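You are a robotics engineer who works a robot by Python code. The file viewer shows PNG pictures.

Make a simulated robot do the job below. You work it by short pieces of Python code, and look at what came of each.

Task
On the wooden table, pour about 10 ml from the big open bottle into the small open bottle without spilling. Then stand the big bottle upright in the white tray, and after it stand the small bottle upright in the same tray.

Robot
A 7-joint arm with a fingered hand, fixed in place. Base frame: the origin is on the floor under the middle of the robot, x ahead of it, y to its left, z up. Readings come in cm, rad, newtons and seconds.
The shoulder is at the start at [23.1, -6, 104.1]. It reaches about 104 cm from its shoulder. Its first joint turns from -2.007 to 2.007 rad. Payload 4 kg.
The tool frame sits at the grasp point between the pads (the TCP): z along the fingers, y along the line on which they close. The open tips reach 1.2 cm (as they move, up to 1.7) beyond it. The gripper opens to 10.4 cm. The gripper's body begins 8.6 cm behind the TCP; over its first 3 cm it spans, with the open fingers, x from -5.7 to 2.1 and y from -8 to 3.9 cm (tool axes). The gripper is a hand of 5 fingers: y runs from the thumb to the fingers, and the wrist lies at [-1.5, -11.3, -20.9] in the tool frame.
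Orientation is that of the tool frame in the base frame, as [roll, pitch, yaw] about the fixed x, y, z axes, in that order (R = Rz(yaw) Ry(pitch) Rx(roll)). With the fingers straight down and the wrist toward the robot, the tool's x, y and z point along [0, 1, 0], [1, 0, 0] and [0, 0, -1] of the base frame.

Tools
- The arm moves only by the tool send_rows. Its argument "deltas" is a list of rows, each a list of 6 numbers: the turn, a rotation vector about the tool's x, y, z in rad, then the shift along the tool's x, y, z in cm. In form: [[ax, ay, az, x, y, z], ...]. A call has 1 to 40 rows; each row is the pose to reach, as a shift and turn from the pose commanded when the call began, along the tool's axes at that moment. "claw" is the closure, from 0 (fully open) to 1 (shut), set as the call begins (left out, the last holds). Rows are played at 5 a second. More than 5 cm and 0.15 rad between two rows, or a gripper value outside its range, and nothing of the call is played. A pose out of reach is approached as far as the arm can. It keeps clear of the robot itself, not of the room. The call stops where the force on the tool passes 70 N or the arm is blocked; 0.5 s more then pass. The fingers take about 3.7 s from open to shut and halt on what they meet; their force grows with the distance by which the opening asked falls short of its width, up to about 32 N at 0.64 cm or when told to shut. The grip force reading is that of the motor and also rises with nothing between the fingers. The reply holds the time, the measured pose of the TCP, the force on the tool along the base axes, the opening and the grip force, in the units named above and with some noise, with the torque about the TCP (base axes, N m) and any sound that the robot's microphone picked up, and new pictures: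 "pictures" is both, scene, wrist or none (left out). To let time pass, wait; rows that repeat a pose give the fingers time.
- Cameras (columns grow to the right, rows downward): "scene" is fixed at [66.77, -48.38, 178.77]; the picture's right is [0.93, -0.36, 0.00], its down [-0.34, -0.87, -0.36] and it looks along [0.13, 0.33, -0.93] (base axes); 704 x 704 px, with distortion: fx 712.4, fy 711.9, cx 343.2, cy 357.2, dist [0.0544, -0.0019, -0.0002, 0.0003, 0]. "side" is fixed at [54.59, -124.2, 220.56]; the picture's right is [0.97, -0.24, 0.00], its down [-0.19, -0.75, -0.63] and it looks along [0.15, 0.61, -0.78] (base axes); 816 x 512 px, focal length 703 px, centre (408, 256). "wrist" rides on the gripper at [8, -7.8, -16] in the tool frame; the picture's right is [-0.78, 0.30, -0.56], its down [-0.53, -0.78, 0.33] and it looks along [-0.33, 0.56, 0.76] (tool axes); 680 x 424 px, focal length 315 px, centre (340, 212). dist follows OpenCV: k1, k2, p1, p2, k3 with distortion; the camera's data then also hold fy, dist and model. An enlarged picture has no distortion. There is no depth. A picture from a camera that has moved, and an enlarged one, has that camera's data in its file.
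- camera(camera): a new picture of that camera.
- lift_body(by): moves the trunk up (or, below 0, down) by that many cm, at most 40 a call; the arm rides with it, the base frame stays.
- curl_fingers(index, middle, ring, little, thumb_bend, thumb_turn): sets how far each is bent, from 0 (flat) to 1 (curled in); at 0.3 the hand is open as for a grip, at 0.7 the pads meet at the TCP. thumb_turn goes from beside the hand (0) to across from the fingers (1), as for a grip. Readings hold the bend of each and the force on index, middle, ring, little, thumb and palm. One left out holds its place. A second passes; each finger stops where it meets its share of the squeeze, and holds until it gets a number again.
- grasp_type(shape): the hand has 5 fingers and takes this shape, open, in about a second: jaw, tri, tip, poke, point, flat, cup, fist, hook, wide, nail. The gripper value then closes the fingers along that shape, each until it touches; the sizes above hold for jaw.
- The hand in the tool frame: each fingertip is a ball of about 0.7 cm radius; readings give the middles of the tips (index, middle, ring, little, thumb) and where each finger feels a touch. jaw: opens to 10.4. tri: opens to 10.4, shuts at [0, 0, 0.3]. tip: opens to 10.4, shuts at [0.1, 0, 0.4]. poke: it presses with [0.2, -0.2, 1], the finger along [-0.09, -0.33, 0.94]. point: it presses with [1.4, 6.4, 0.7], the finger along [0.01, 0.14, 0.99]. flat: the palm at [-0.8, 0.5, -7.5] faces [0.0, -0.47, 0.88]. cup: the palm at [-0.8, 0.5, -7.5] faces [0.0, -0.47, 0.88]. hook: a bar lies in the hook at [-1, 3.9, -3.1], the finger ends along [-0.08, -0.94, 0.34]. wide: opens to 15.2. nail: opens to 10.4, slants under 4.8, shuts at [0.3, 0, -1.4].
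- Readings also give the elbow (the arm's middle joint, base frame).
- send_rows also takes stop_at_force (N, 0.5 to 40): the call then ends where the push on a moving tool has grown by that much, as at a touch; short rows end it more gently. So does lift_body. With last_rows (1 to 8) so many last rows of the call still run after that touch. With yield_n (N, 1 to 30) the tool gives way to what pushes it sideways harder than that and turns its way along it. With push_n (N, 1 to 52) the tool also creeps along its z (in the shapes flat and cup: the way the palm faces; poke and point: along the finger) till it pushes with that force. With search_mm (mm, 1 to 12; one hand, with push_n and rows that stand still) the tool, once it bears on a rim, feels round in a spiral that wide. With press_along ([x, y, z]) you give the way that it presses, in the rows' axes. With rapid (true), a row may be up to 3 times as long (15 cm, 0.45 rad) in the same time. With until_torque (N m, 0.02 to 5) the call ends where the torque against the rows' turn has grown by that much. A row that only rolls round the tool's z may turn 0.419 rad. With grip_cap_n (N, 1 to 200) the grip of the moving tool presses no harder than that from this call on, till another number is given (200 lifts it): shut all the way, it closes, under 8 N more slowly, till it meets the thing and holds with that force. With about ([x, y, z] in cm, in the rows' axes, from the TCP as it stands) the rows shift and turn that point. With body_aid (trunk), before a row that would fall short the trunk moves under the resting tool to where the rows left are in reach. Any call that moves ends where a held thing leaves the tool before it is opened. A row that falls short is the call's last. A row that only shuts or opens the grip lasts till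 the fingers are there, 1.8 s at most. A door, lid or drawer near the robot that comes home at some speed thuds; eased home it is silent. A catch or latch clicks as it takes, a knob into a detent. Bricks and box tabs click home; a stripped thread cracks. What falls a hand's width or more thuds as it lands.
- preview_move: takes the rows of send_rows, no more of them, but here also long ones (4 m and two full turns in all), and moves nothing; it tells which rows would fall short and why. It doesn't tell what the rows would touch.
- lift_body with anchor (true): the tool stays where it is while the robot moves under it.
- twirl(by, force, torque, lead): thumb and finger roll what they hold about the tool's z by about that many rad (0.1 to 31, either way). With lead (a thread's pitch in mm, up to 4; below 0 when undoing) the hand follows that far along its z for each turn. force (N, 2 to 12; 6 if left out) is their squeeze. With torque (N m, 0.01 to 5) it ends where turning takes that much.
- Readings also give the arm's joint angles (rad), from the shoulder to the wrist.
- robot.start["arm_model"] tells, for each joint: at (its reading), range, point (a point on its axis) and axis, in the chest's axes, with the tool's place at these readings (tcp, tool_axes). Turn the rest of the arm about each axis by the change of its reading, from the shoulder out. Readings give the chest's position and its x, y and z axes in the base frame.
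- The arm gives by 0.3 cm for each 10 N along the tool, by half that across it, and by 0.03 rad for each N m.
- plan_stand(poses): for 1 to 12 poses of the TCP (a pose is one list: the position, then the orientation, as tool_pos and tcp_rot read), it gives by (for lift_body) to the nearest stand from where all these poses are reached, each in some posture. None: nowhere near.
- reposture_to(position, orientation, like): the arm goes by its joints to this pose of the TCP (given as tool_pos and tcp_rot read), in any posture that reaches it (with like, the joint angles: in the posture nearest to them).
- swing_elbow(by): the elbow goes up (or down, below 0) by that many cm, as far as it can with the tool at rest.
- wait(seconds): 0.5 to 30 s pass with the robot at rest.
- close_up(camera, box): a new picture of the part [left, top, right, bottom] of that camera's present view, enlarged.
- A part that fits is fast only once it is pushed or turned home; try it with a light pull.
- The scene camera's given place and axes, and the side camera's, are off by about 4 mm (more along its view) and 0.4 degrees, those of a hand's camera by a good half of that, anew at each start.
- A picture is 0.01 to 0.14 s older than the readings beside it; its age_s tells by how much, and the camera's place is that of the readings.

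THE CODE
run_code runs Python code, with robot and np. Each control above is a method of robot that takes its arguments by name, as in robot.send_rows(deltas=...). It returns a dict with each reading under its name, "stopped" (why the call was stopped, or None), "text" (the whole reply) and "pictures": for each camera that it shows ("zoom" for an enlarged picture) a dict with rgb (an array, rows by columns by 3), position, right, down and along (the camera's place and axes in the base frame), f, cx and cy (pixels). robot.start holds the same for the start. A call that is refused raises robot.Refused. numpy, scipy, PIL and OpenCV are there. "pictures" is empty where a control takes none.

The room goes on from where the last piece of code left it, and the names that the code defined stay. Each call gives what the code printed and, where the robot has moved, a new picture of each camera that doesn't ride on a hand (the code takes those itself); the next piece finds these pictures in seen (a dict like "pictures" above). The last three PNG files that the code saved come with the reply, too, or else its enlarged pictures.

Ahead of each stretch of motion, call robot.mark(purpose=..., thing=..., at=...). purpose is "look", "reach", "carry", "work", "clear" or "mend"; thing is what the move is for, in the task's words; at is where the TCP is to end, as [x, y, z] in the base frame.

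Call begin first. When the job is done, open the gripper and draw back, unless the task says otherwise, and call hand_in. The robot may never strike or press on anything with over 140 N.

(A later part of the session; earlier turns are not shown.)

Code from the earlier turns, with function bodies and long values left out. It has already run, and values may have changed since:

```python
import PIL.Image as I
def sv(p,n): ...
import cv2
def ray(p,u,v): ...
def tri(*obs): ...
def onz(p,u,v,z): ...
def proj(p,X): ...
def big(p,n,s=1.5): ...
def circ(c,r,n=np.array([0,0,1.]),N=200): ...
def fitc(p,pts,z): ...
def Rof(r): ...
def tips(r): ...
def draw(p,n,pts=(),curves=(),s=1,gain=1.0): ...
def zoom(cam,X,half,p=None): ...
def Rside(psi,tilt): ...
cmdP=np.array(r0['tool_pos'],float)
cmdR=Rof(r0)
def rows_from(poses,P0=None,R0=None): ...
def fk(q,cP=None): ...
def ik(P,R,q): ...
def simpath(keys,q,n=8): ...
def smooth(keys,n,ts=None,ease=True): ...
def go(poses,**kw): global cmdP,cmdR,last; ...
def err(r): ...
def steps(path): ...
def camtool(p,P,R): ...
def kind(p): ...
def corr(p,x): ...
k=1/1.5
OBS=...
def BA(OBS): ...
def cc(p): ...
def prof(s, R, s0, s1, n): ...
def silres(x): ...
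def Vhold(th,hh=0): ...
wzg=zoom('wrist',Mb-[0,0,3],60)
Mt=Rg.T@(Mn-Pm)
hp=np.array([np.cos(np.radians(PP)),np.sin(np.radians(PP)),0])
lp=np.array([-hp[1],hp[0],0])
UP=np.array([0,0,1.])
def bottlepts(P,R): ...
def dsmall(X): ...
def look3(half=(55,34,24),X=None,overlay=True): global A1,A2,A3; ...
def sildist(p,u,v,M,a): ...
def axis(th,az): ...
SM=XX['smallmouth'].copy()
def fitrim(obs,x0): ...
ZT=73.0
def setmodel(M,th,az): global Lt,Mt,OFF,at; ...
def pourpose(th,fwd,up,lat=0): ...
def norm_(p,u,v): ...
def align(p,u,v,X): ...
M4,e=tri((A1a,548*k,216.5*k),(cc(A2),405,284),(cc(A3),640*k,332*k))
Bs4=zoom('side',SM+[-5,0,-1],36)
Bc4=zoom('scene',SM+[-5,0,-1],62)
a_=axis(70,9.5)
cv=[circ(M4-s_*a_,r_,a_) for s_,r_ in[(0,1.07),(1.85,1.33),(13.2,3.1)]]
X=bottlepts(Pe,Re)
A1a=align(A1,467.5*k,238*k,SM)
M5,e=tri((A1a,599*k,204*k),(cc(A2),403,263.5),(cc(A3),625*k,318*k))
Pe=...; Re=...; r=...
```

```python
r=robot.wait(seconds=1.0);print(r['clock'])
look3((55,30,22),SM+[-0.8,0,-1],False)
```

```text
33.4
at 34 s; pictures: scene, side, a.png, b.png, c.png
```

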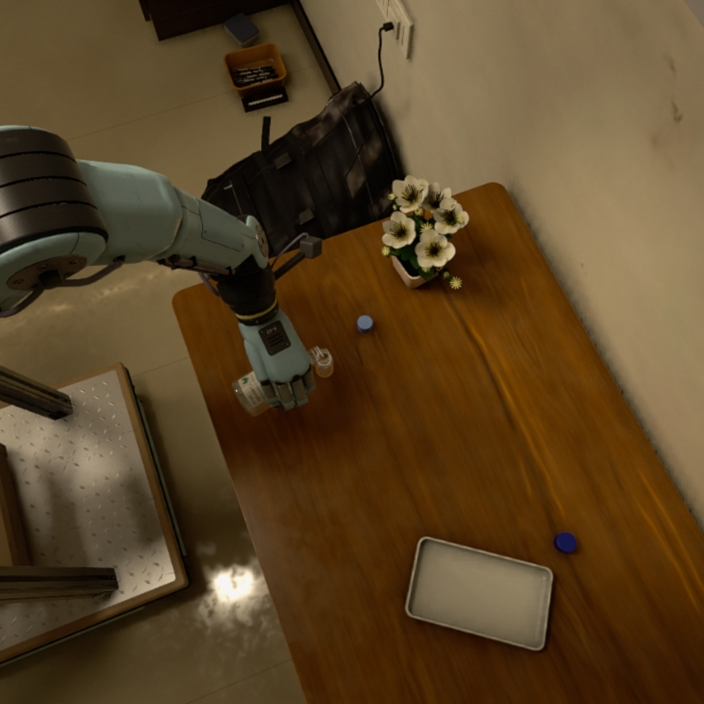

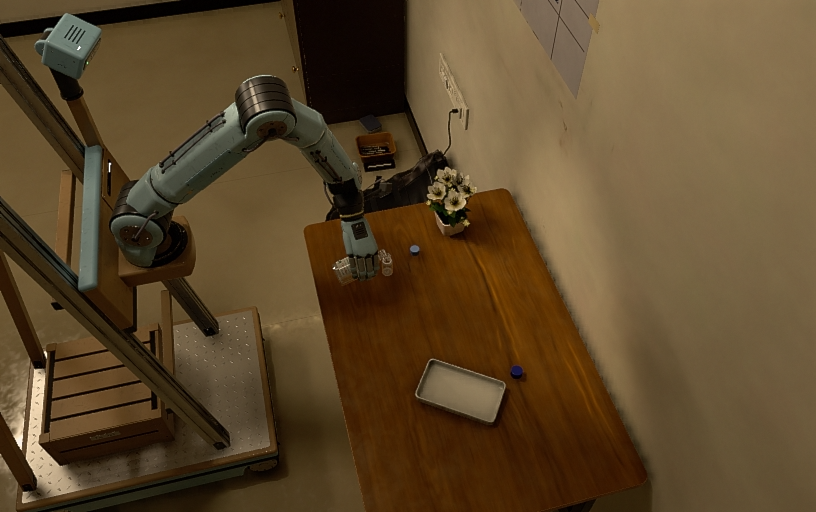

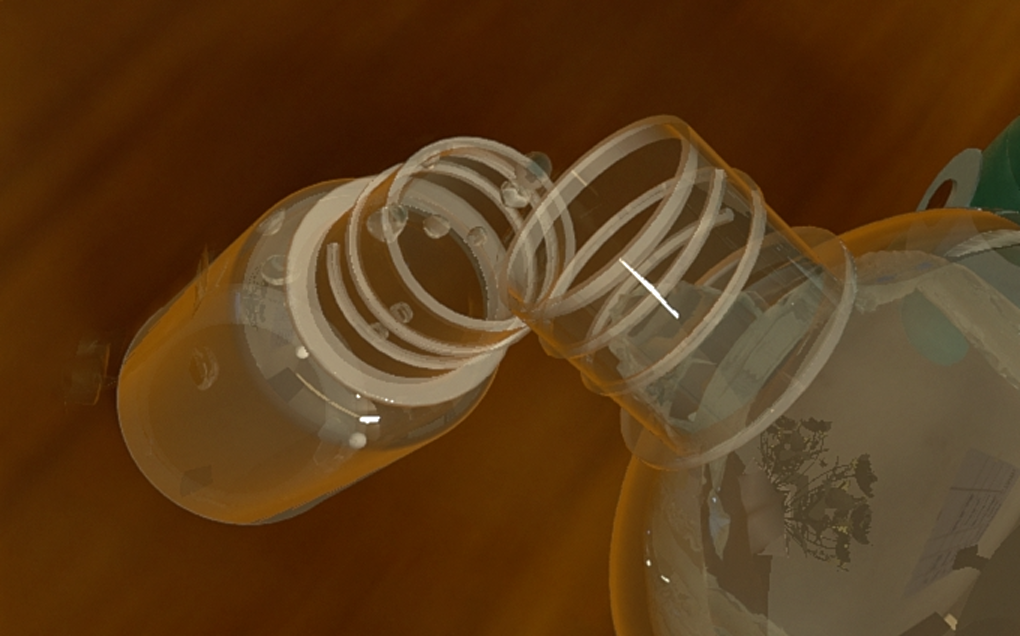

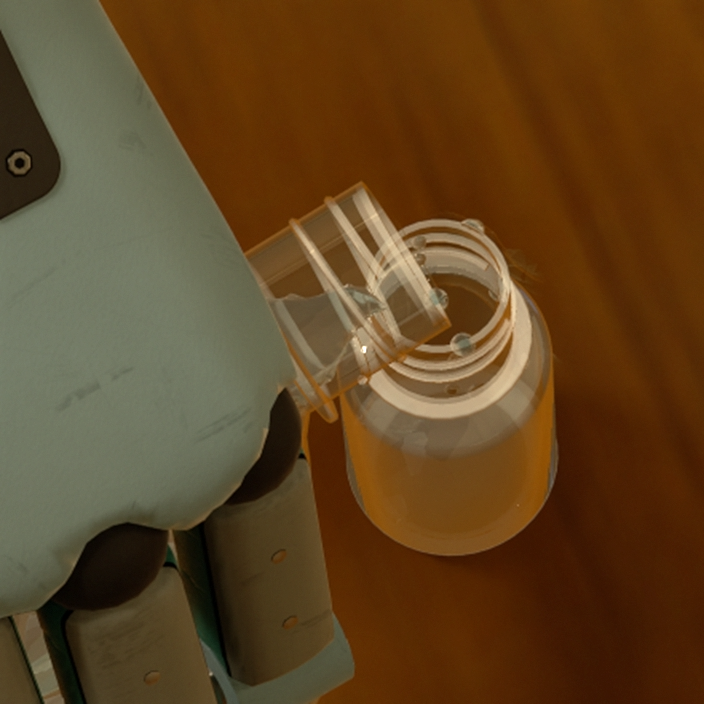

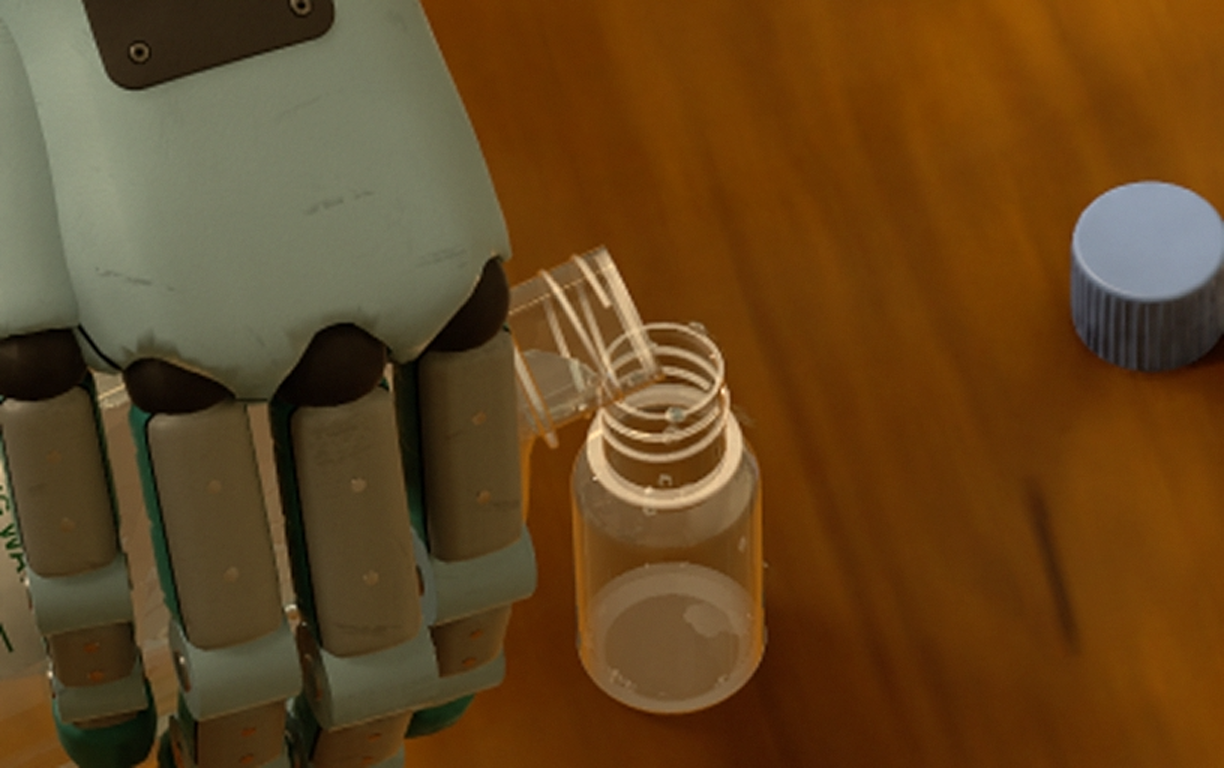

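```python
A1a=align(A1,481.5*k,233.5*k,SM)
M6,e=tri((A1a,598.5*k,215*k),(cc(A2),401,255.5),(cc(A3),627*k,316*k));print(M6,e,cmdP+cmdR@Mt)
def rel(X):return np.round([(X-SM)@v for v in(hp,lp,UP)],2)
print('wet',rel(onz(A1a,88*k,372*k,73)),rel(onz(A1a,200*k,275*k,73)))
setmodel(M6,77.7,9)
Pe,Re=pourpose(77.7,-0.52,0.40)
X=bottlepts(Pe,Re);print('dsmall',round(dsmall(X),2))
r=go(smooth([(Pe,Re)],3));print(r['clock'],r['force']);err(r)
look3((55,30,22),SM+[-0.3,0,-1],False)
```

```text
[ 76.78 -11.68  81.05] [0.02, 0.02, 0.03] [ 76.79818372 -11.74872047  81.12724423]
wet [ 1.63  0.58 -6.55] [ 1.2  -1.1  -6.55]
Mt [ 5.    0.04 -2.9 ] OFF 15.81 lip rel (fwd,lat,up) [-0.26  0.07  0.52]
dsmall 0.13
38.3 [0.1, 0.7, -1.3]
pos err [-0.08 -0.03  0.03] rot err deg [ 0.05 -0.06 -0.2 ]
at 39 s; pictures: scene, side, a.png, b.png, c.png
```

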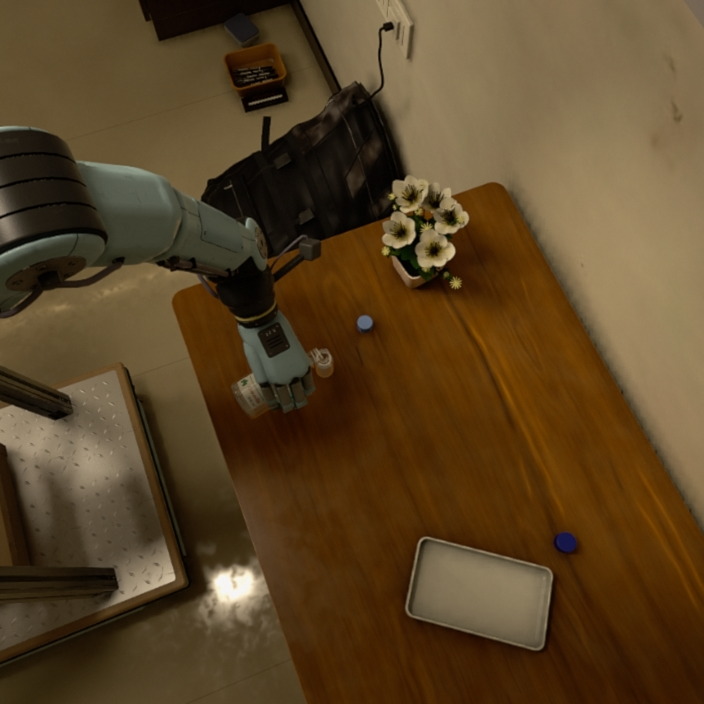

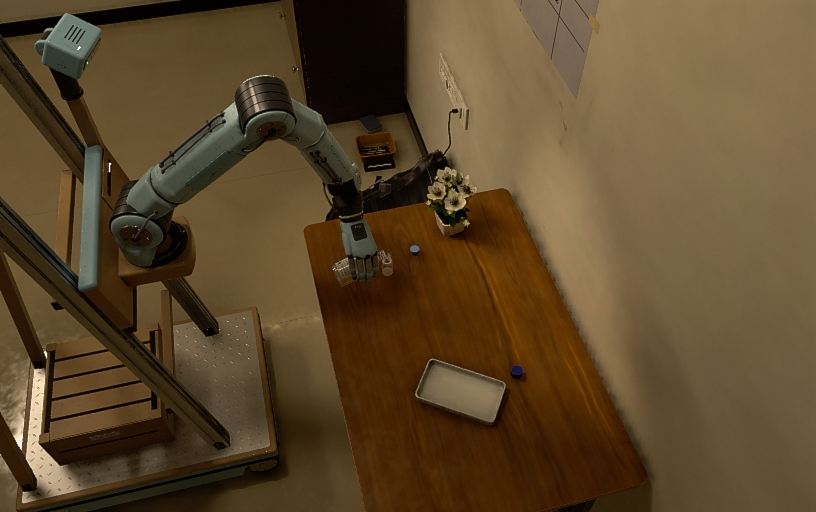

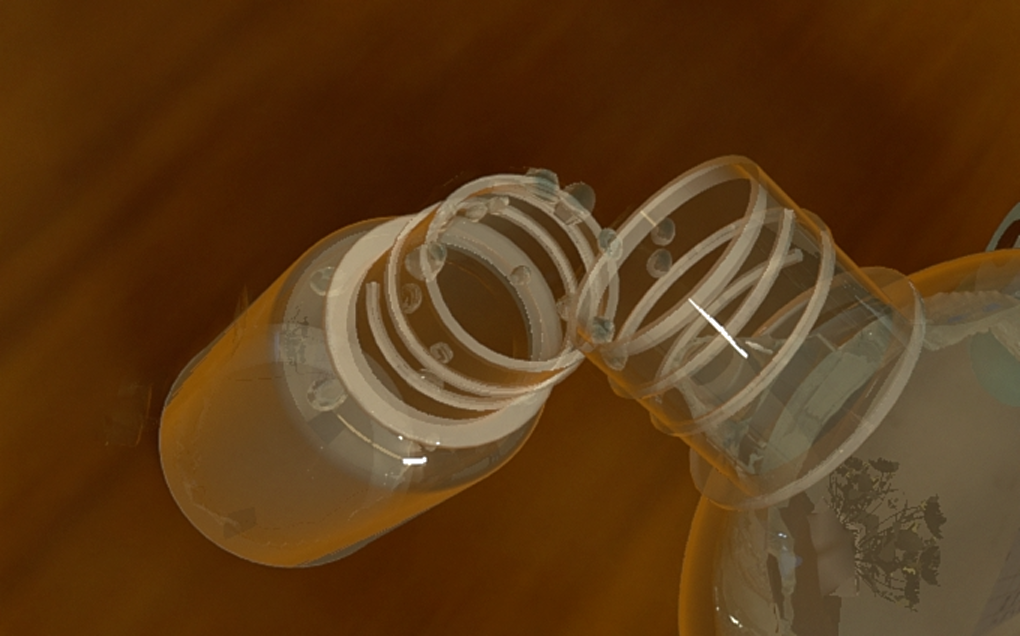

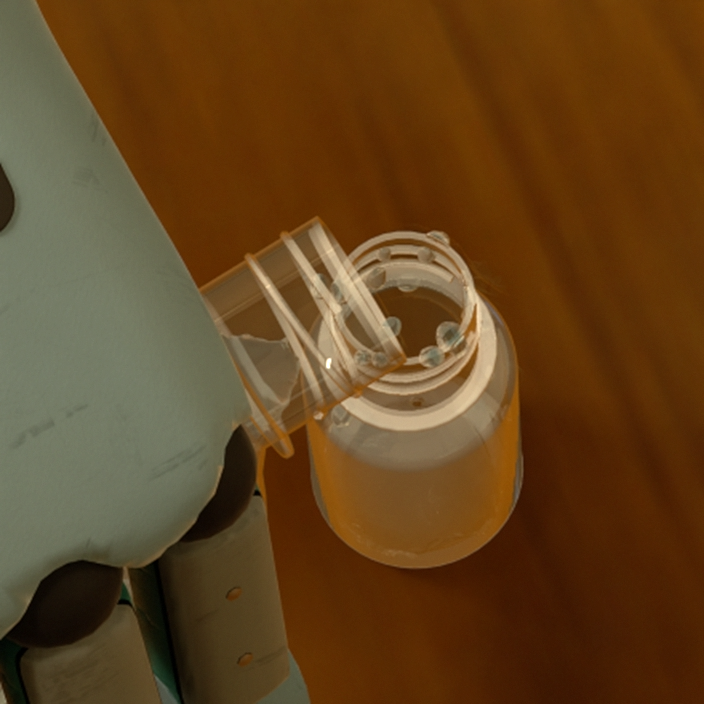

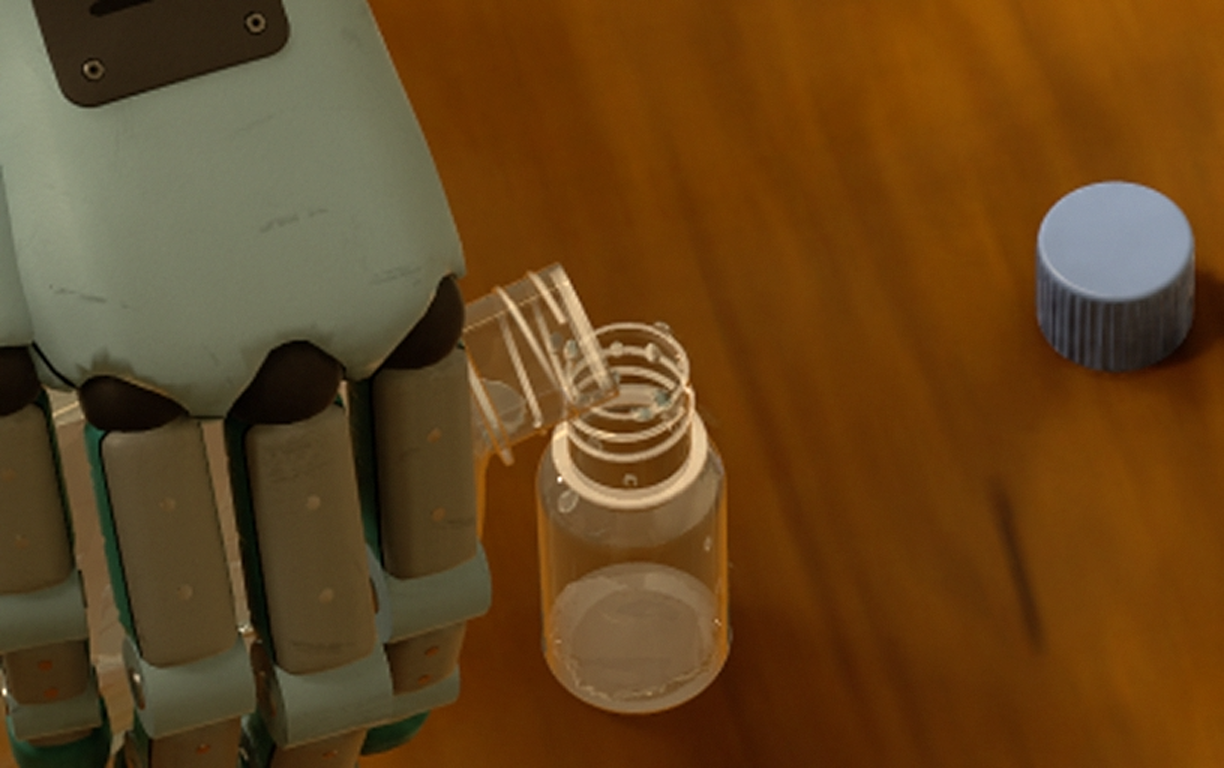

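```python
Pe,Re=pourpose(78.6,-0.47,0.38)
r=go(smooth([(Pe,Re)],7));print(r['clock'],r['force']);err(r)
look3((55,30,22),SM+[-0.3,0,-1],False)
def level_pic(p,n,s=1.5):
    p=cc(p);im=cv2.resize(np.clip(p['rgb']*1.5,0,255).astype(np.uint8),None,fx=s,fy=s,interpolation=cv2.INTER_CUBIC)
    d=(SM-p['position'])*[1,1,0];d/=np.linalg.norm(d)
    for ml in range(0,13,2):
        z=73.1+ml/5.7
        for sg,col in((-1,(0,255,0)),(1,(0,255,255))):
            u,v=proj(p,np.r_[SM[:2],z]+sg*1.35*d)*s;u=int(u+sg*115);v=int(round(v))
            cv2.line(im,(u-12,v),(u+12,v),col,1);cv2.putText(im,str(ml),(u+sg*28-8,v+4),0,0.42,col,1)
    I.fromarray(im).save(n)
level_pic(A3,'c.png')
```

```text
41.0 [-0.3, 0.2, -2.3]
pos err [-0.13  0.05  0.19] rot err deg [ 0.22 -0.07 -0.22]
at 42 s; pictures: scene, side, a.png, b.png, c.png
```

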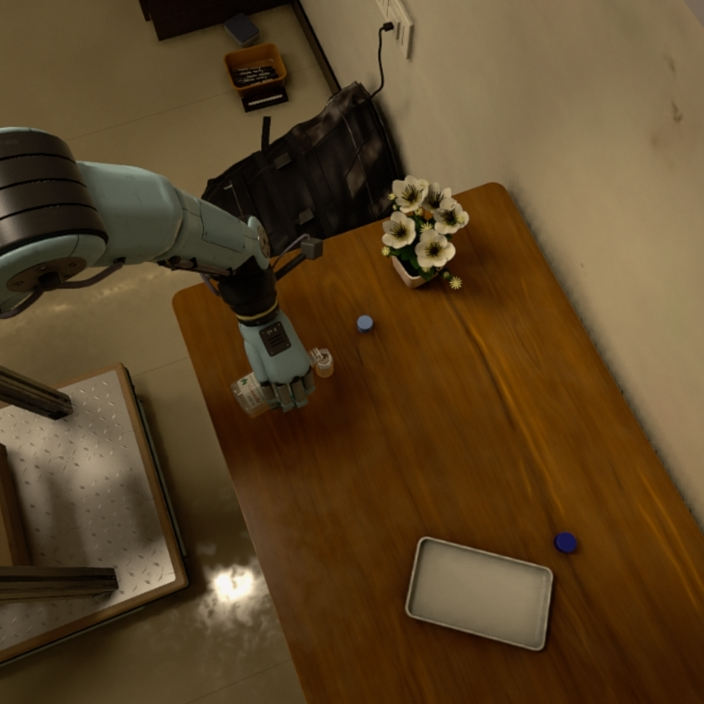

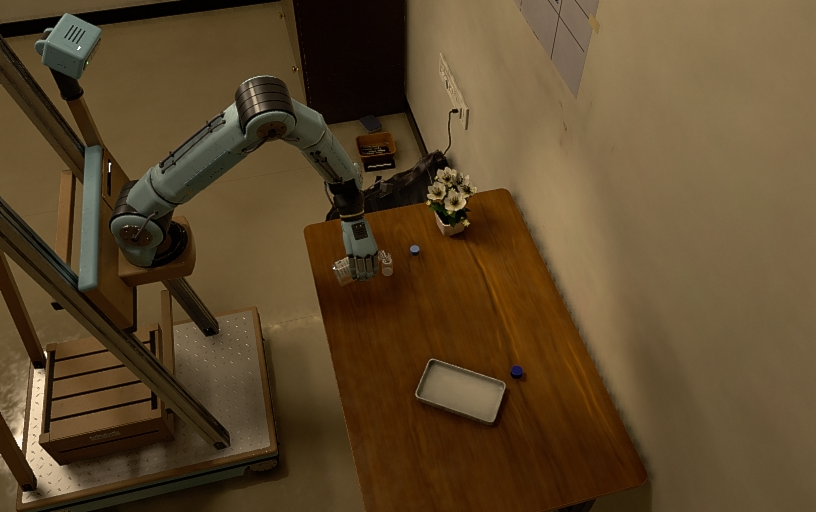

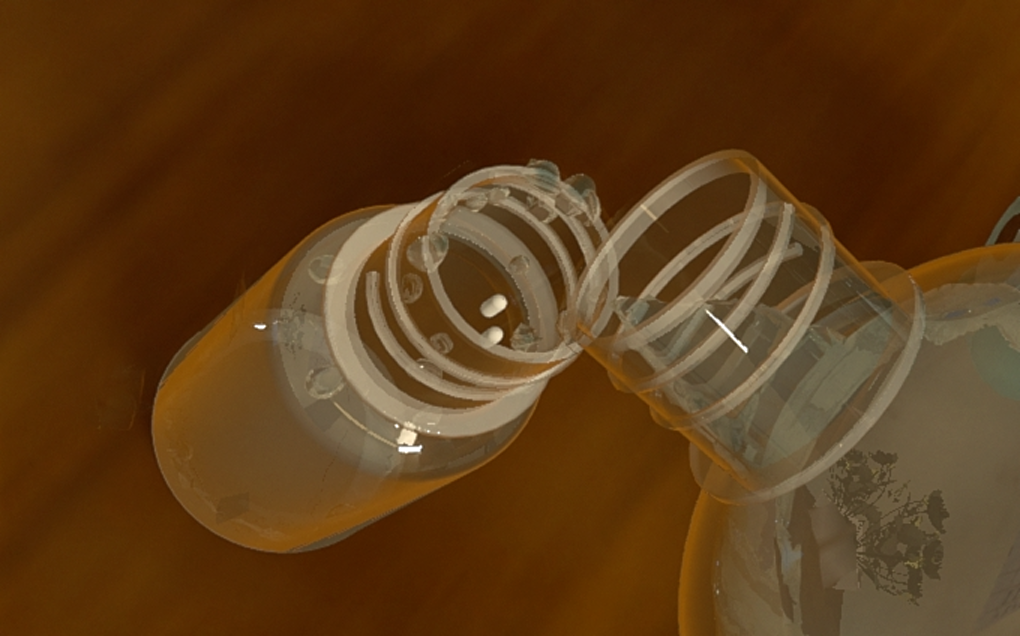

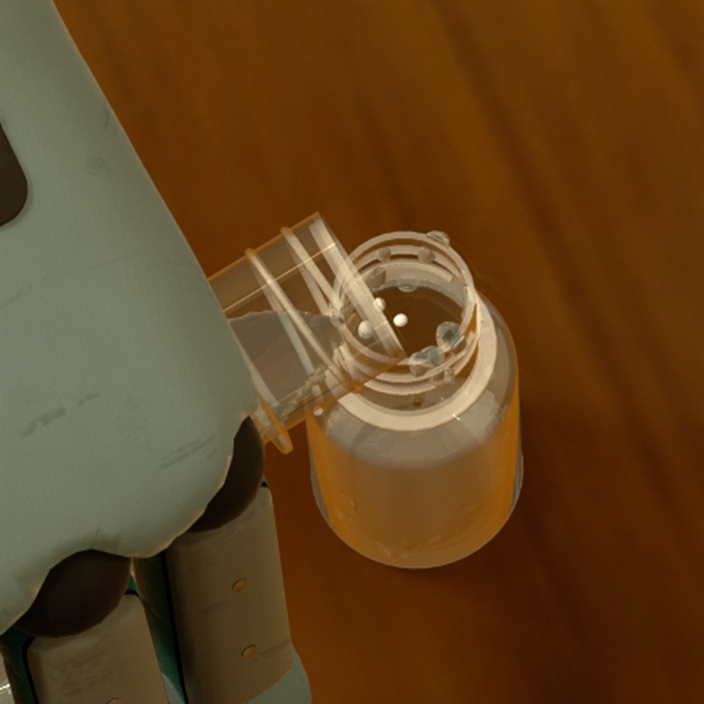

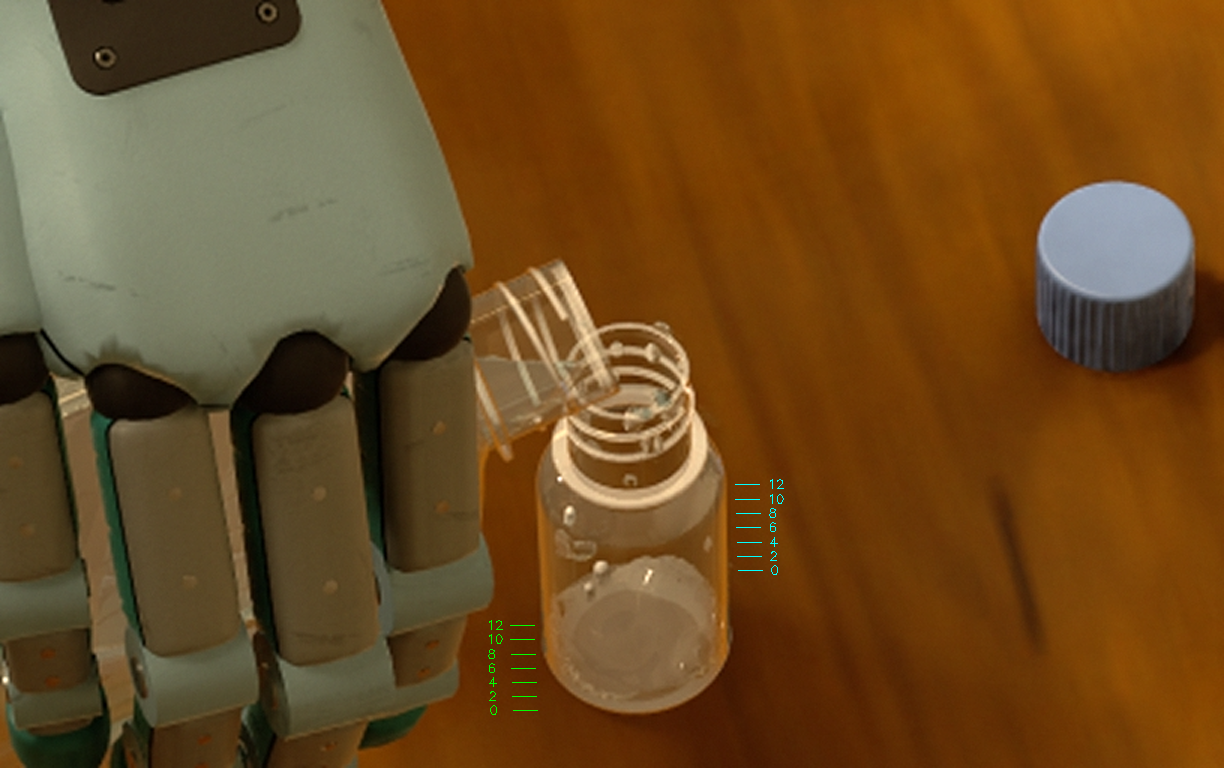

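```python
look3((55,30,22),SM+[-0.3,0,-1],False);level_pic(A3,'c.png')
```

```text
at 46 s; pictures: a.png, b.png, c.png
```

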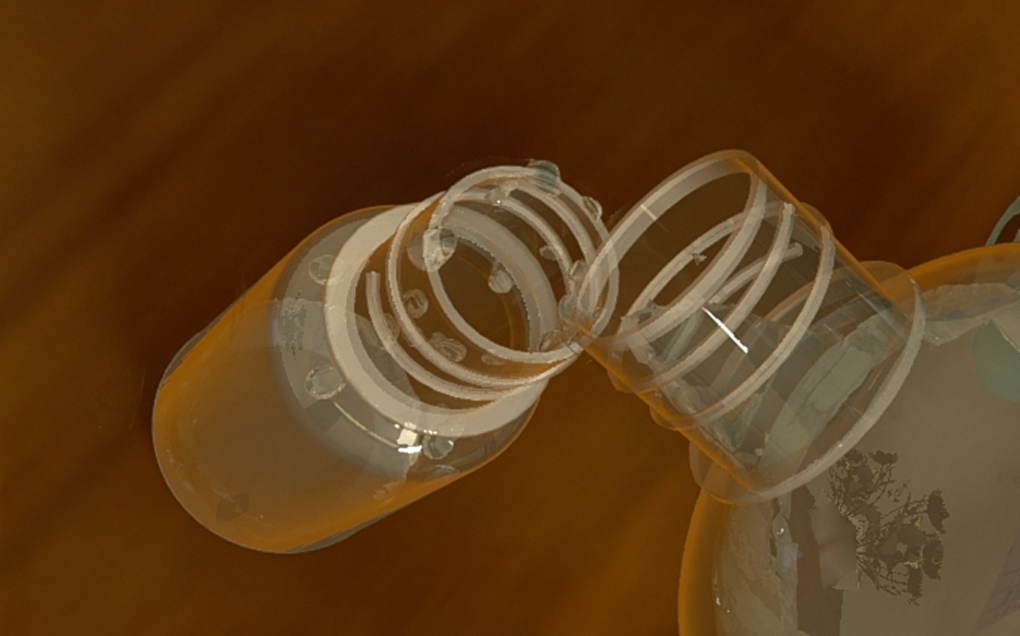

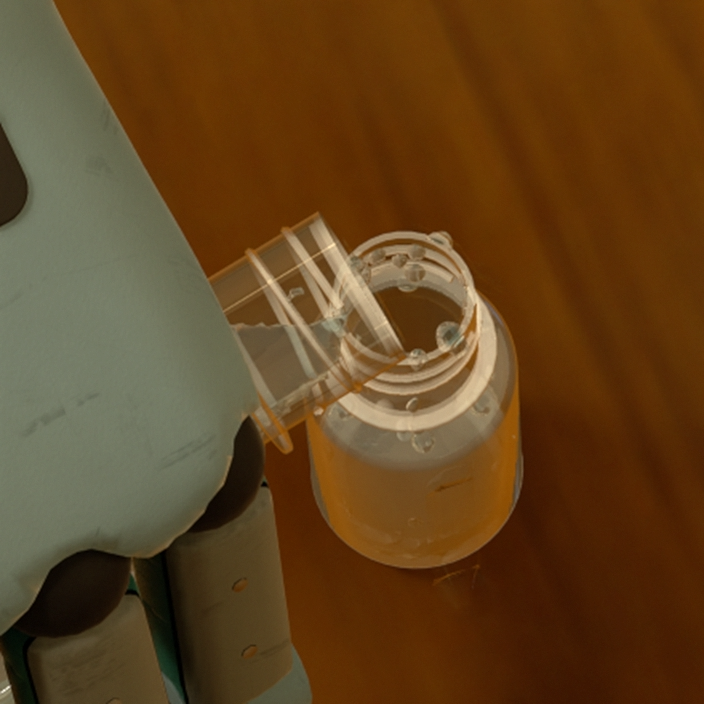

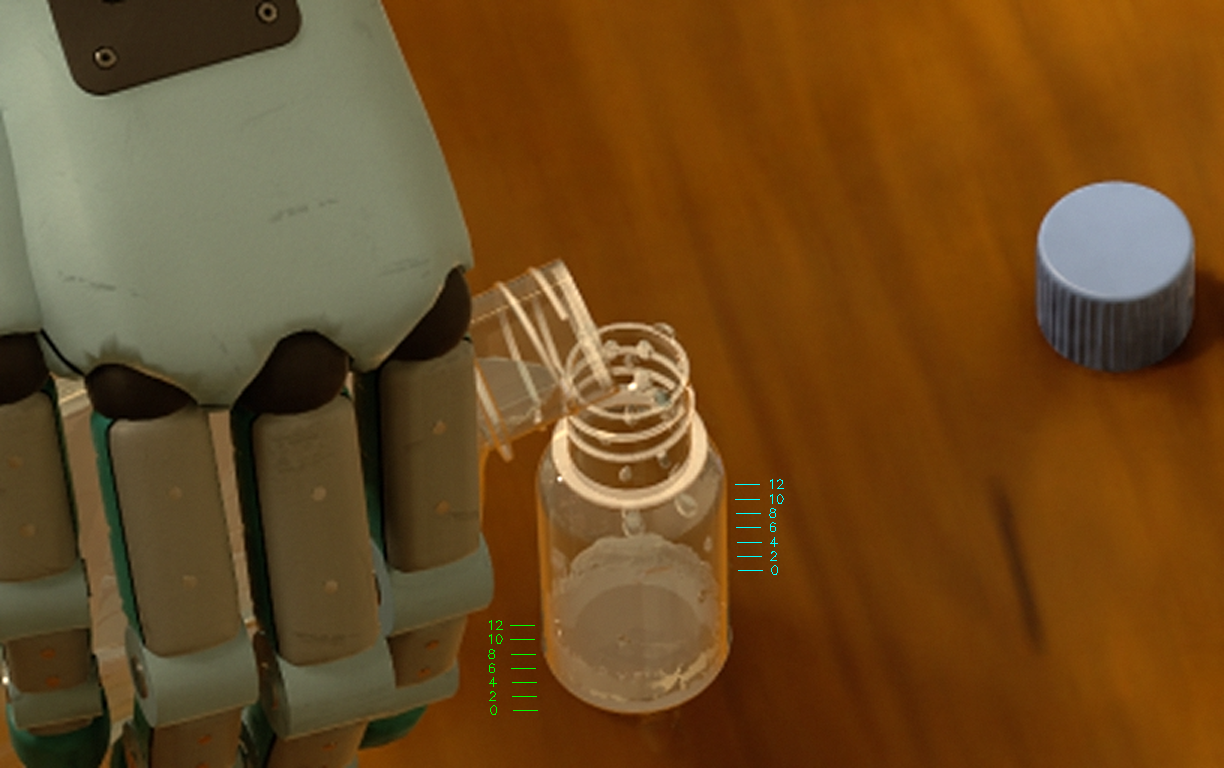

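```python
look3((55,30,22),SM+[-0.3,0,-1],False);level_pic(A3,'c.png')
```

```text
at 51 s; pictures: a.png, b.png, c.png
```

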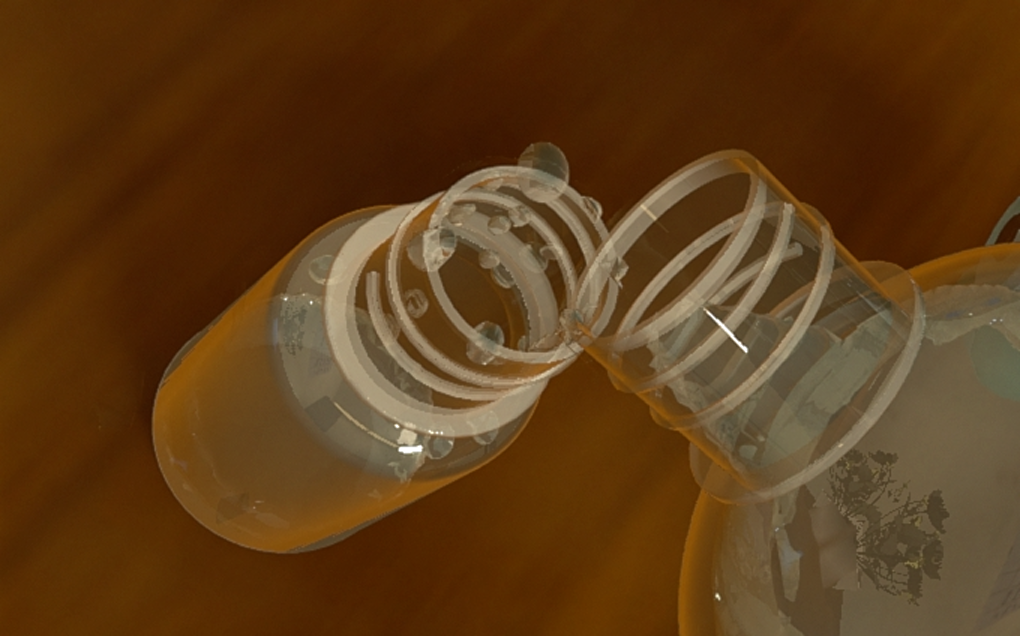

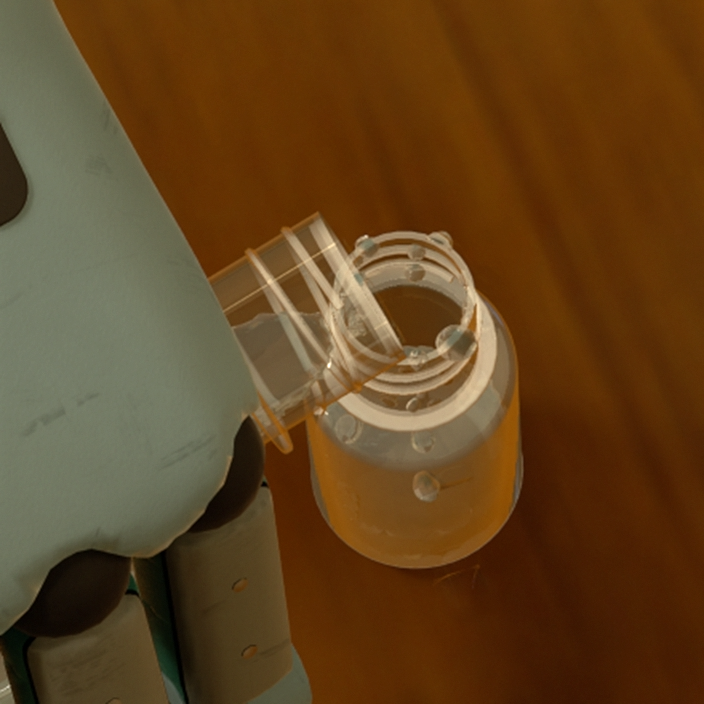

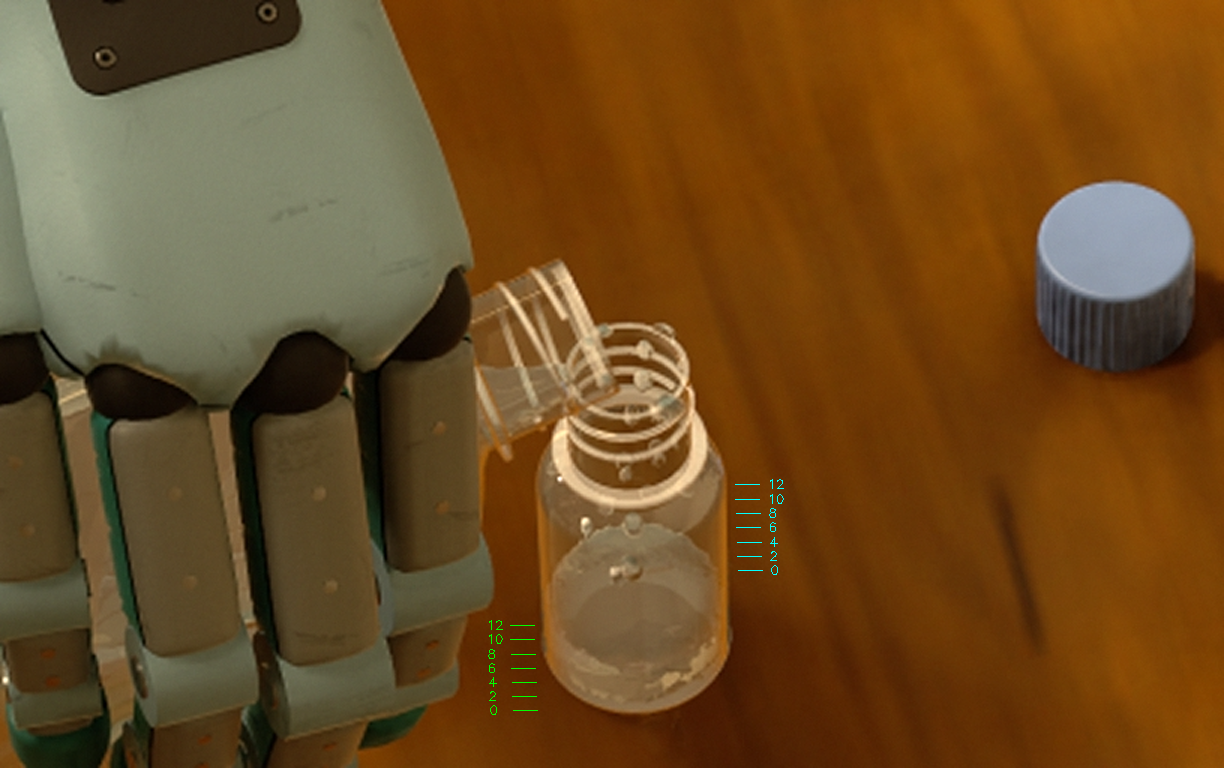

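```python
Pe,Re=pourpose(78.87,-0.47,0.37)
r=go(smooth([(Pe,Re)],4));print(r['clock'],r['force']);err(r)
look3((55,30,22),SM+[-0.3,0,-1],False);level_pic(A3,'c.png')
```

```text
54.0 [0.4, -0.4, -2.4]
pos err [-0.13  0.05  0.19] rot err deg [ 0.27 -0.34 -0.22]
at 54 s; pictures: scene, side, a.png, b.png, c.png
```

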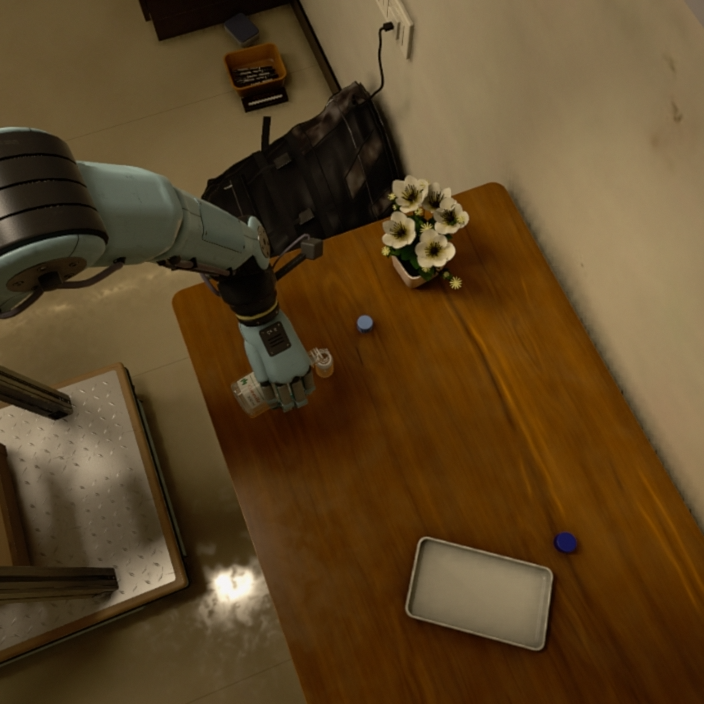

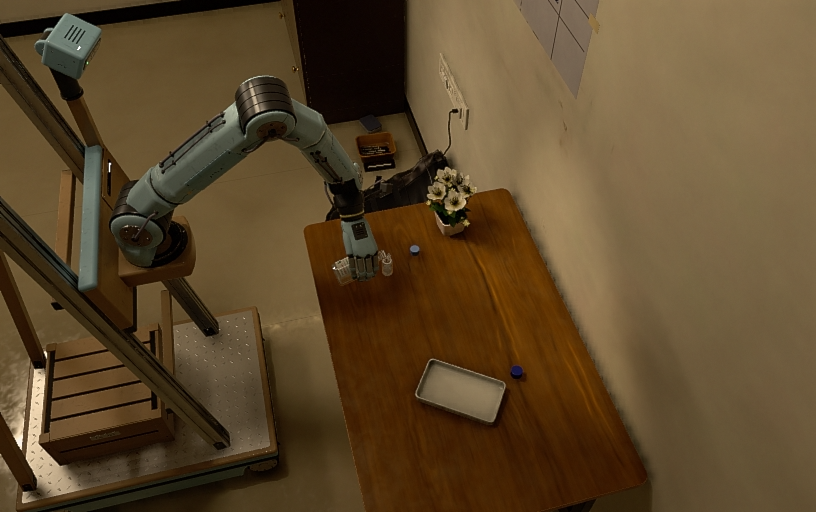

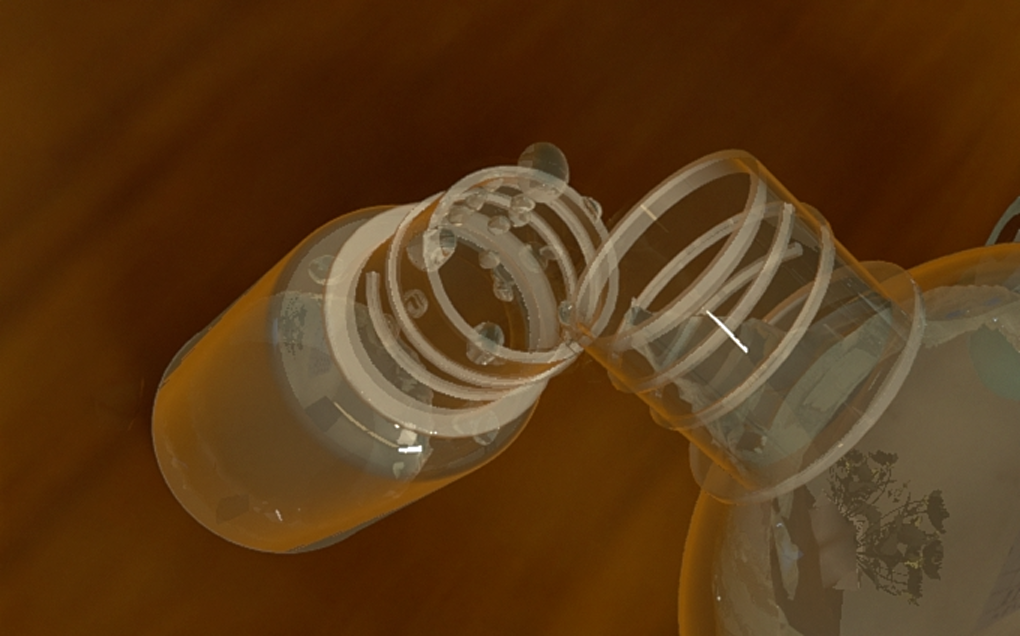

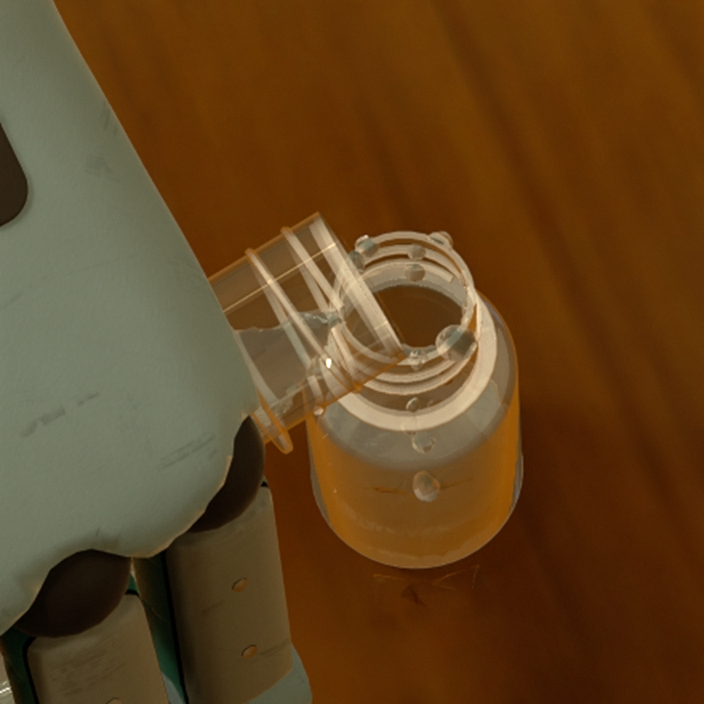

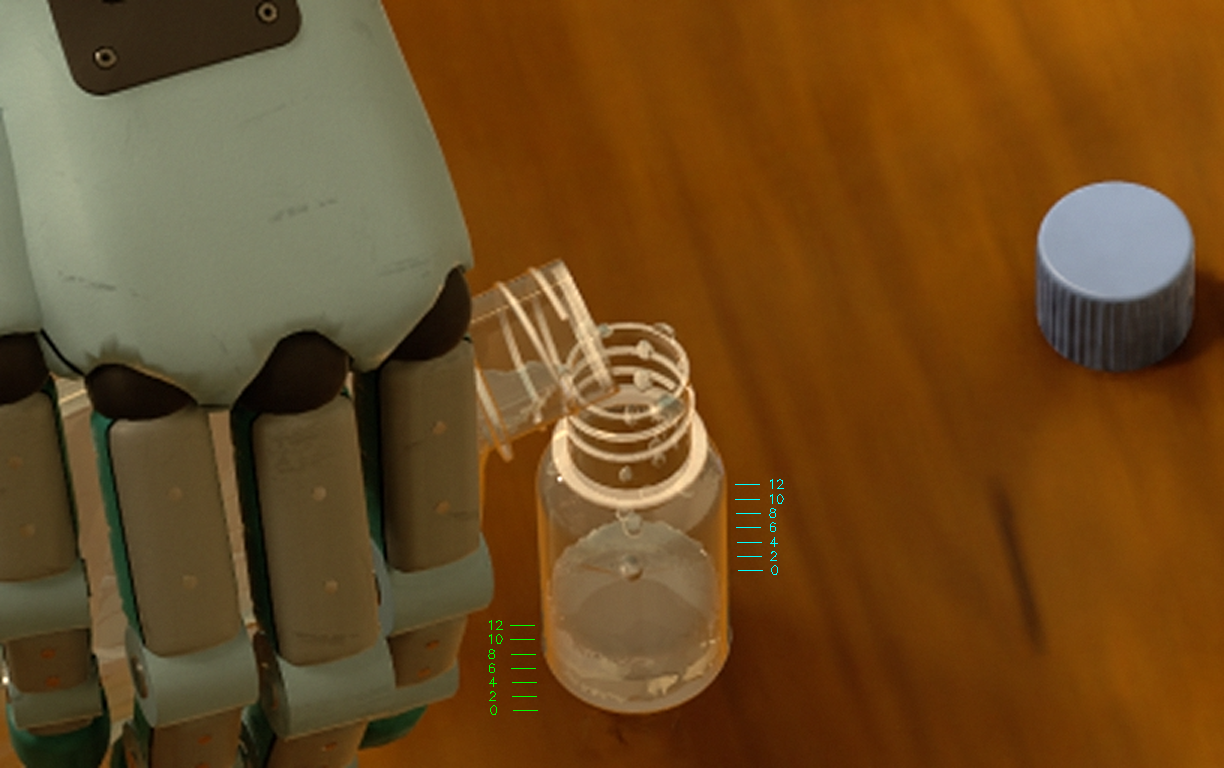

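```python
Pe,Re=pourpose(79.2,-0.45,0.36)
r=go(smooth([(Pe,Re)],3));print(r['clock'],r['force']);err(r)
look3((55,30,22),SM+[-0.3,0,-1],False);level_pic(A3,'c.png')
```

```text
54.7 [0.3, 0.4, -1.7]
pos err [-0.1   0.03  0.1 ] rot err deg [ 0.13  0.12 -0.1 ]
at 55 s; pictures: scene, side, a.png, b.png, c.png
```

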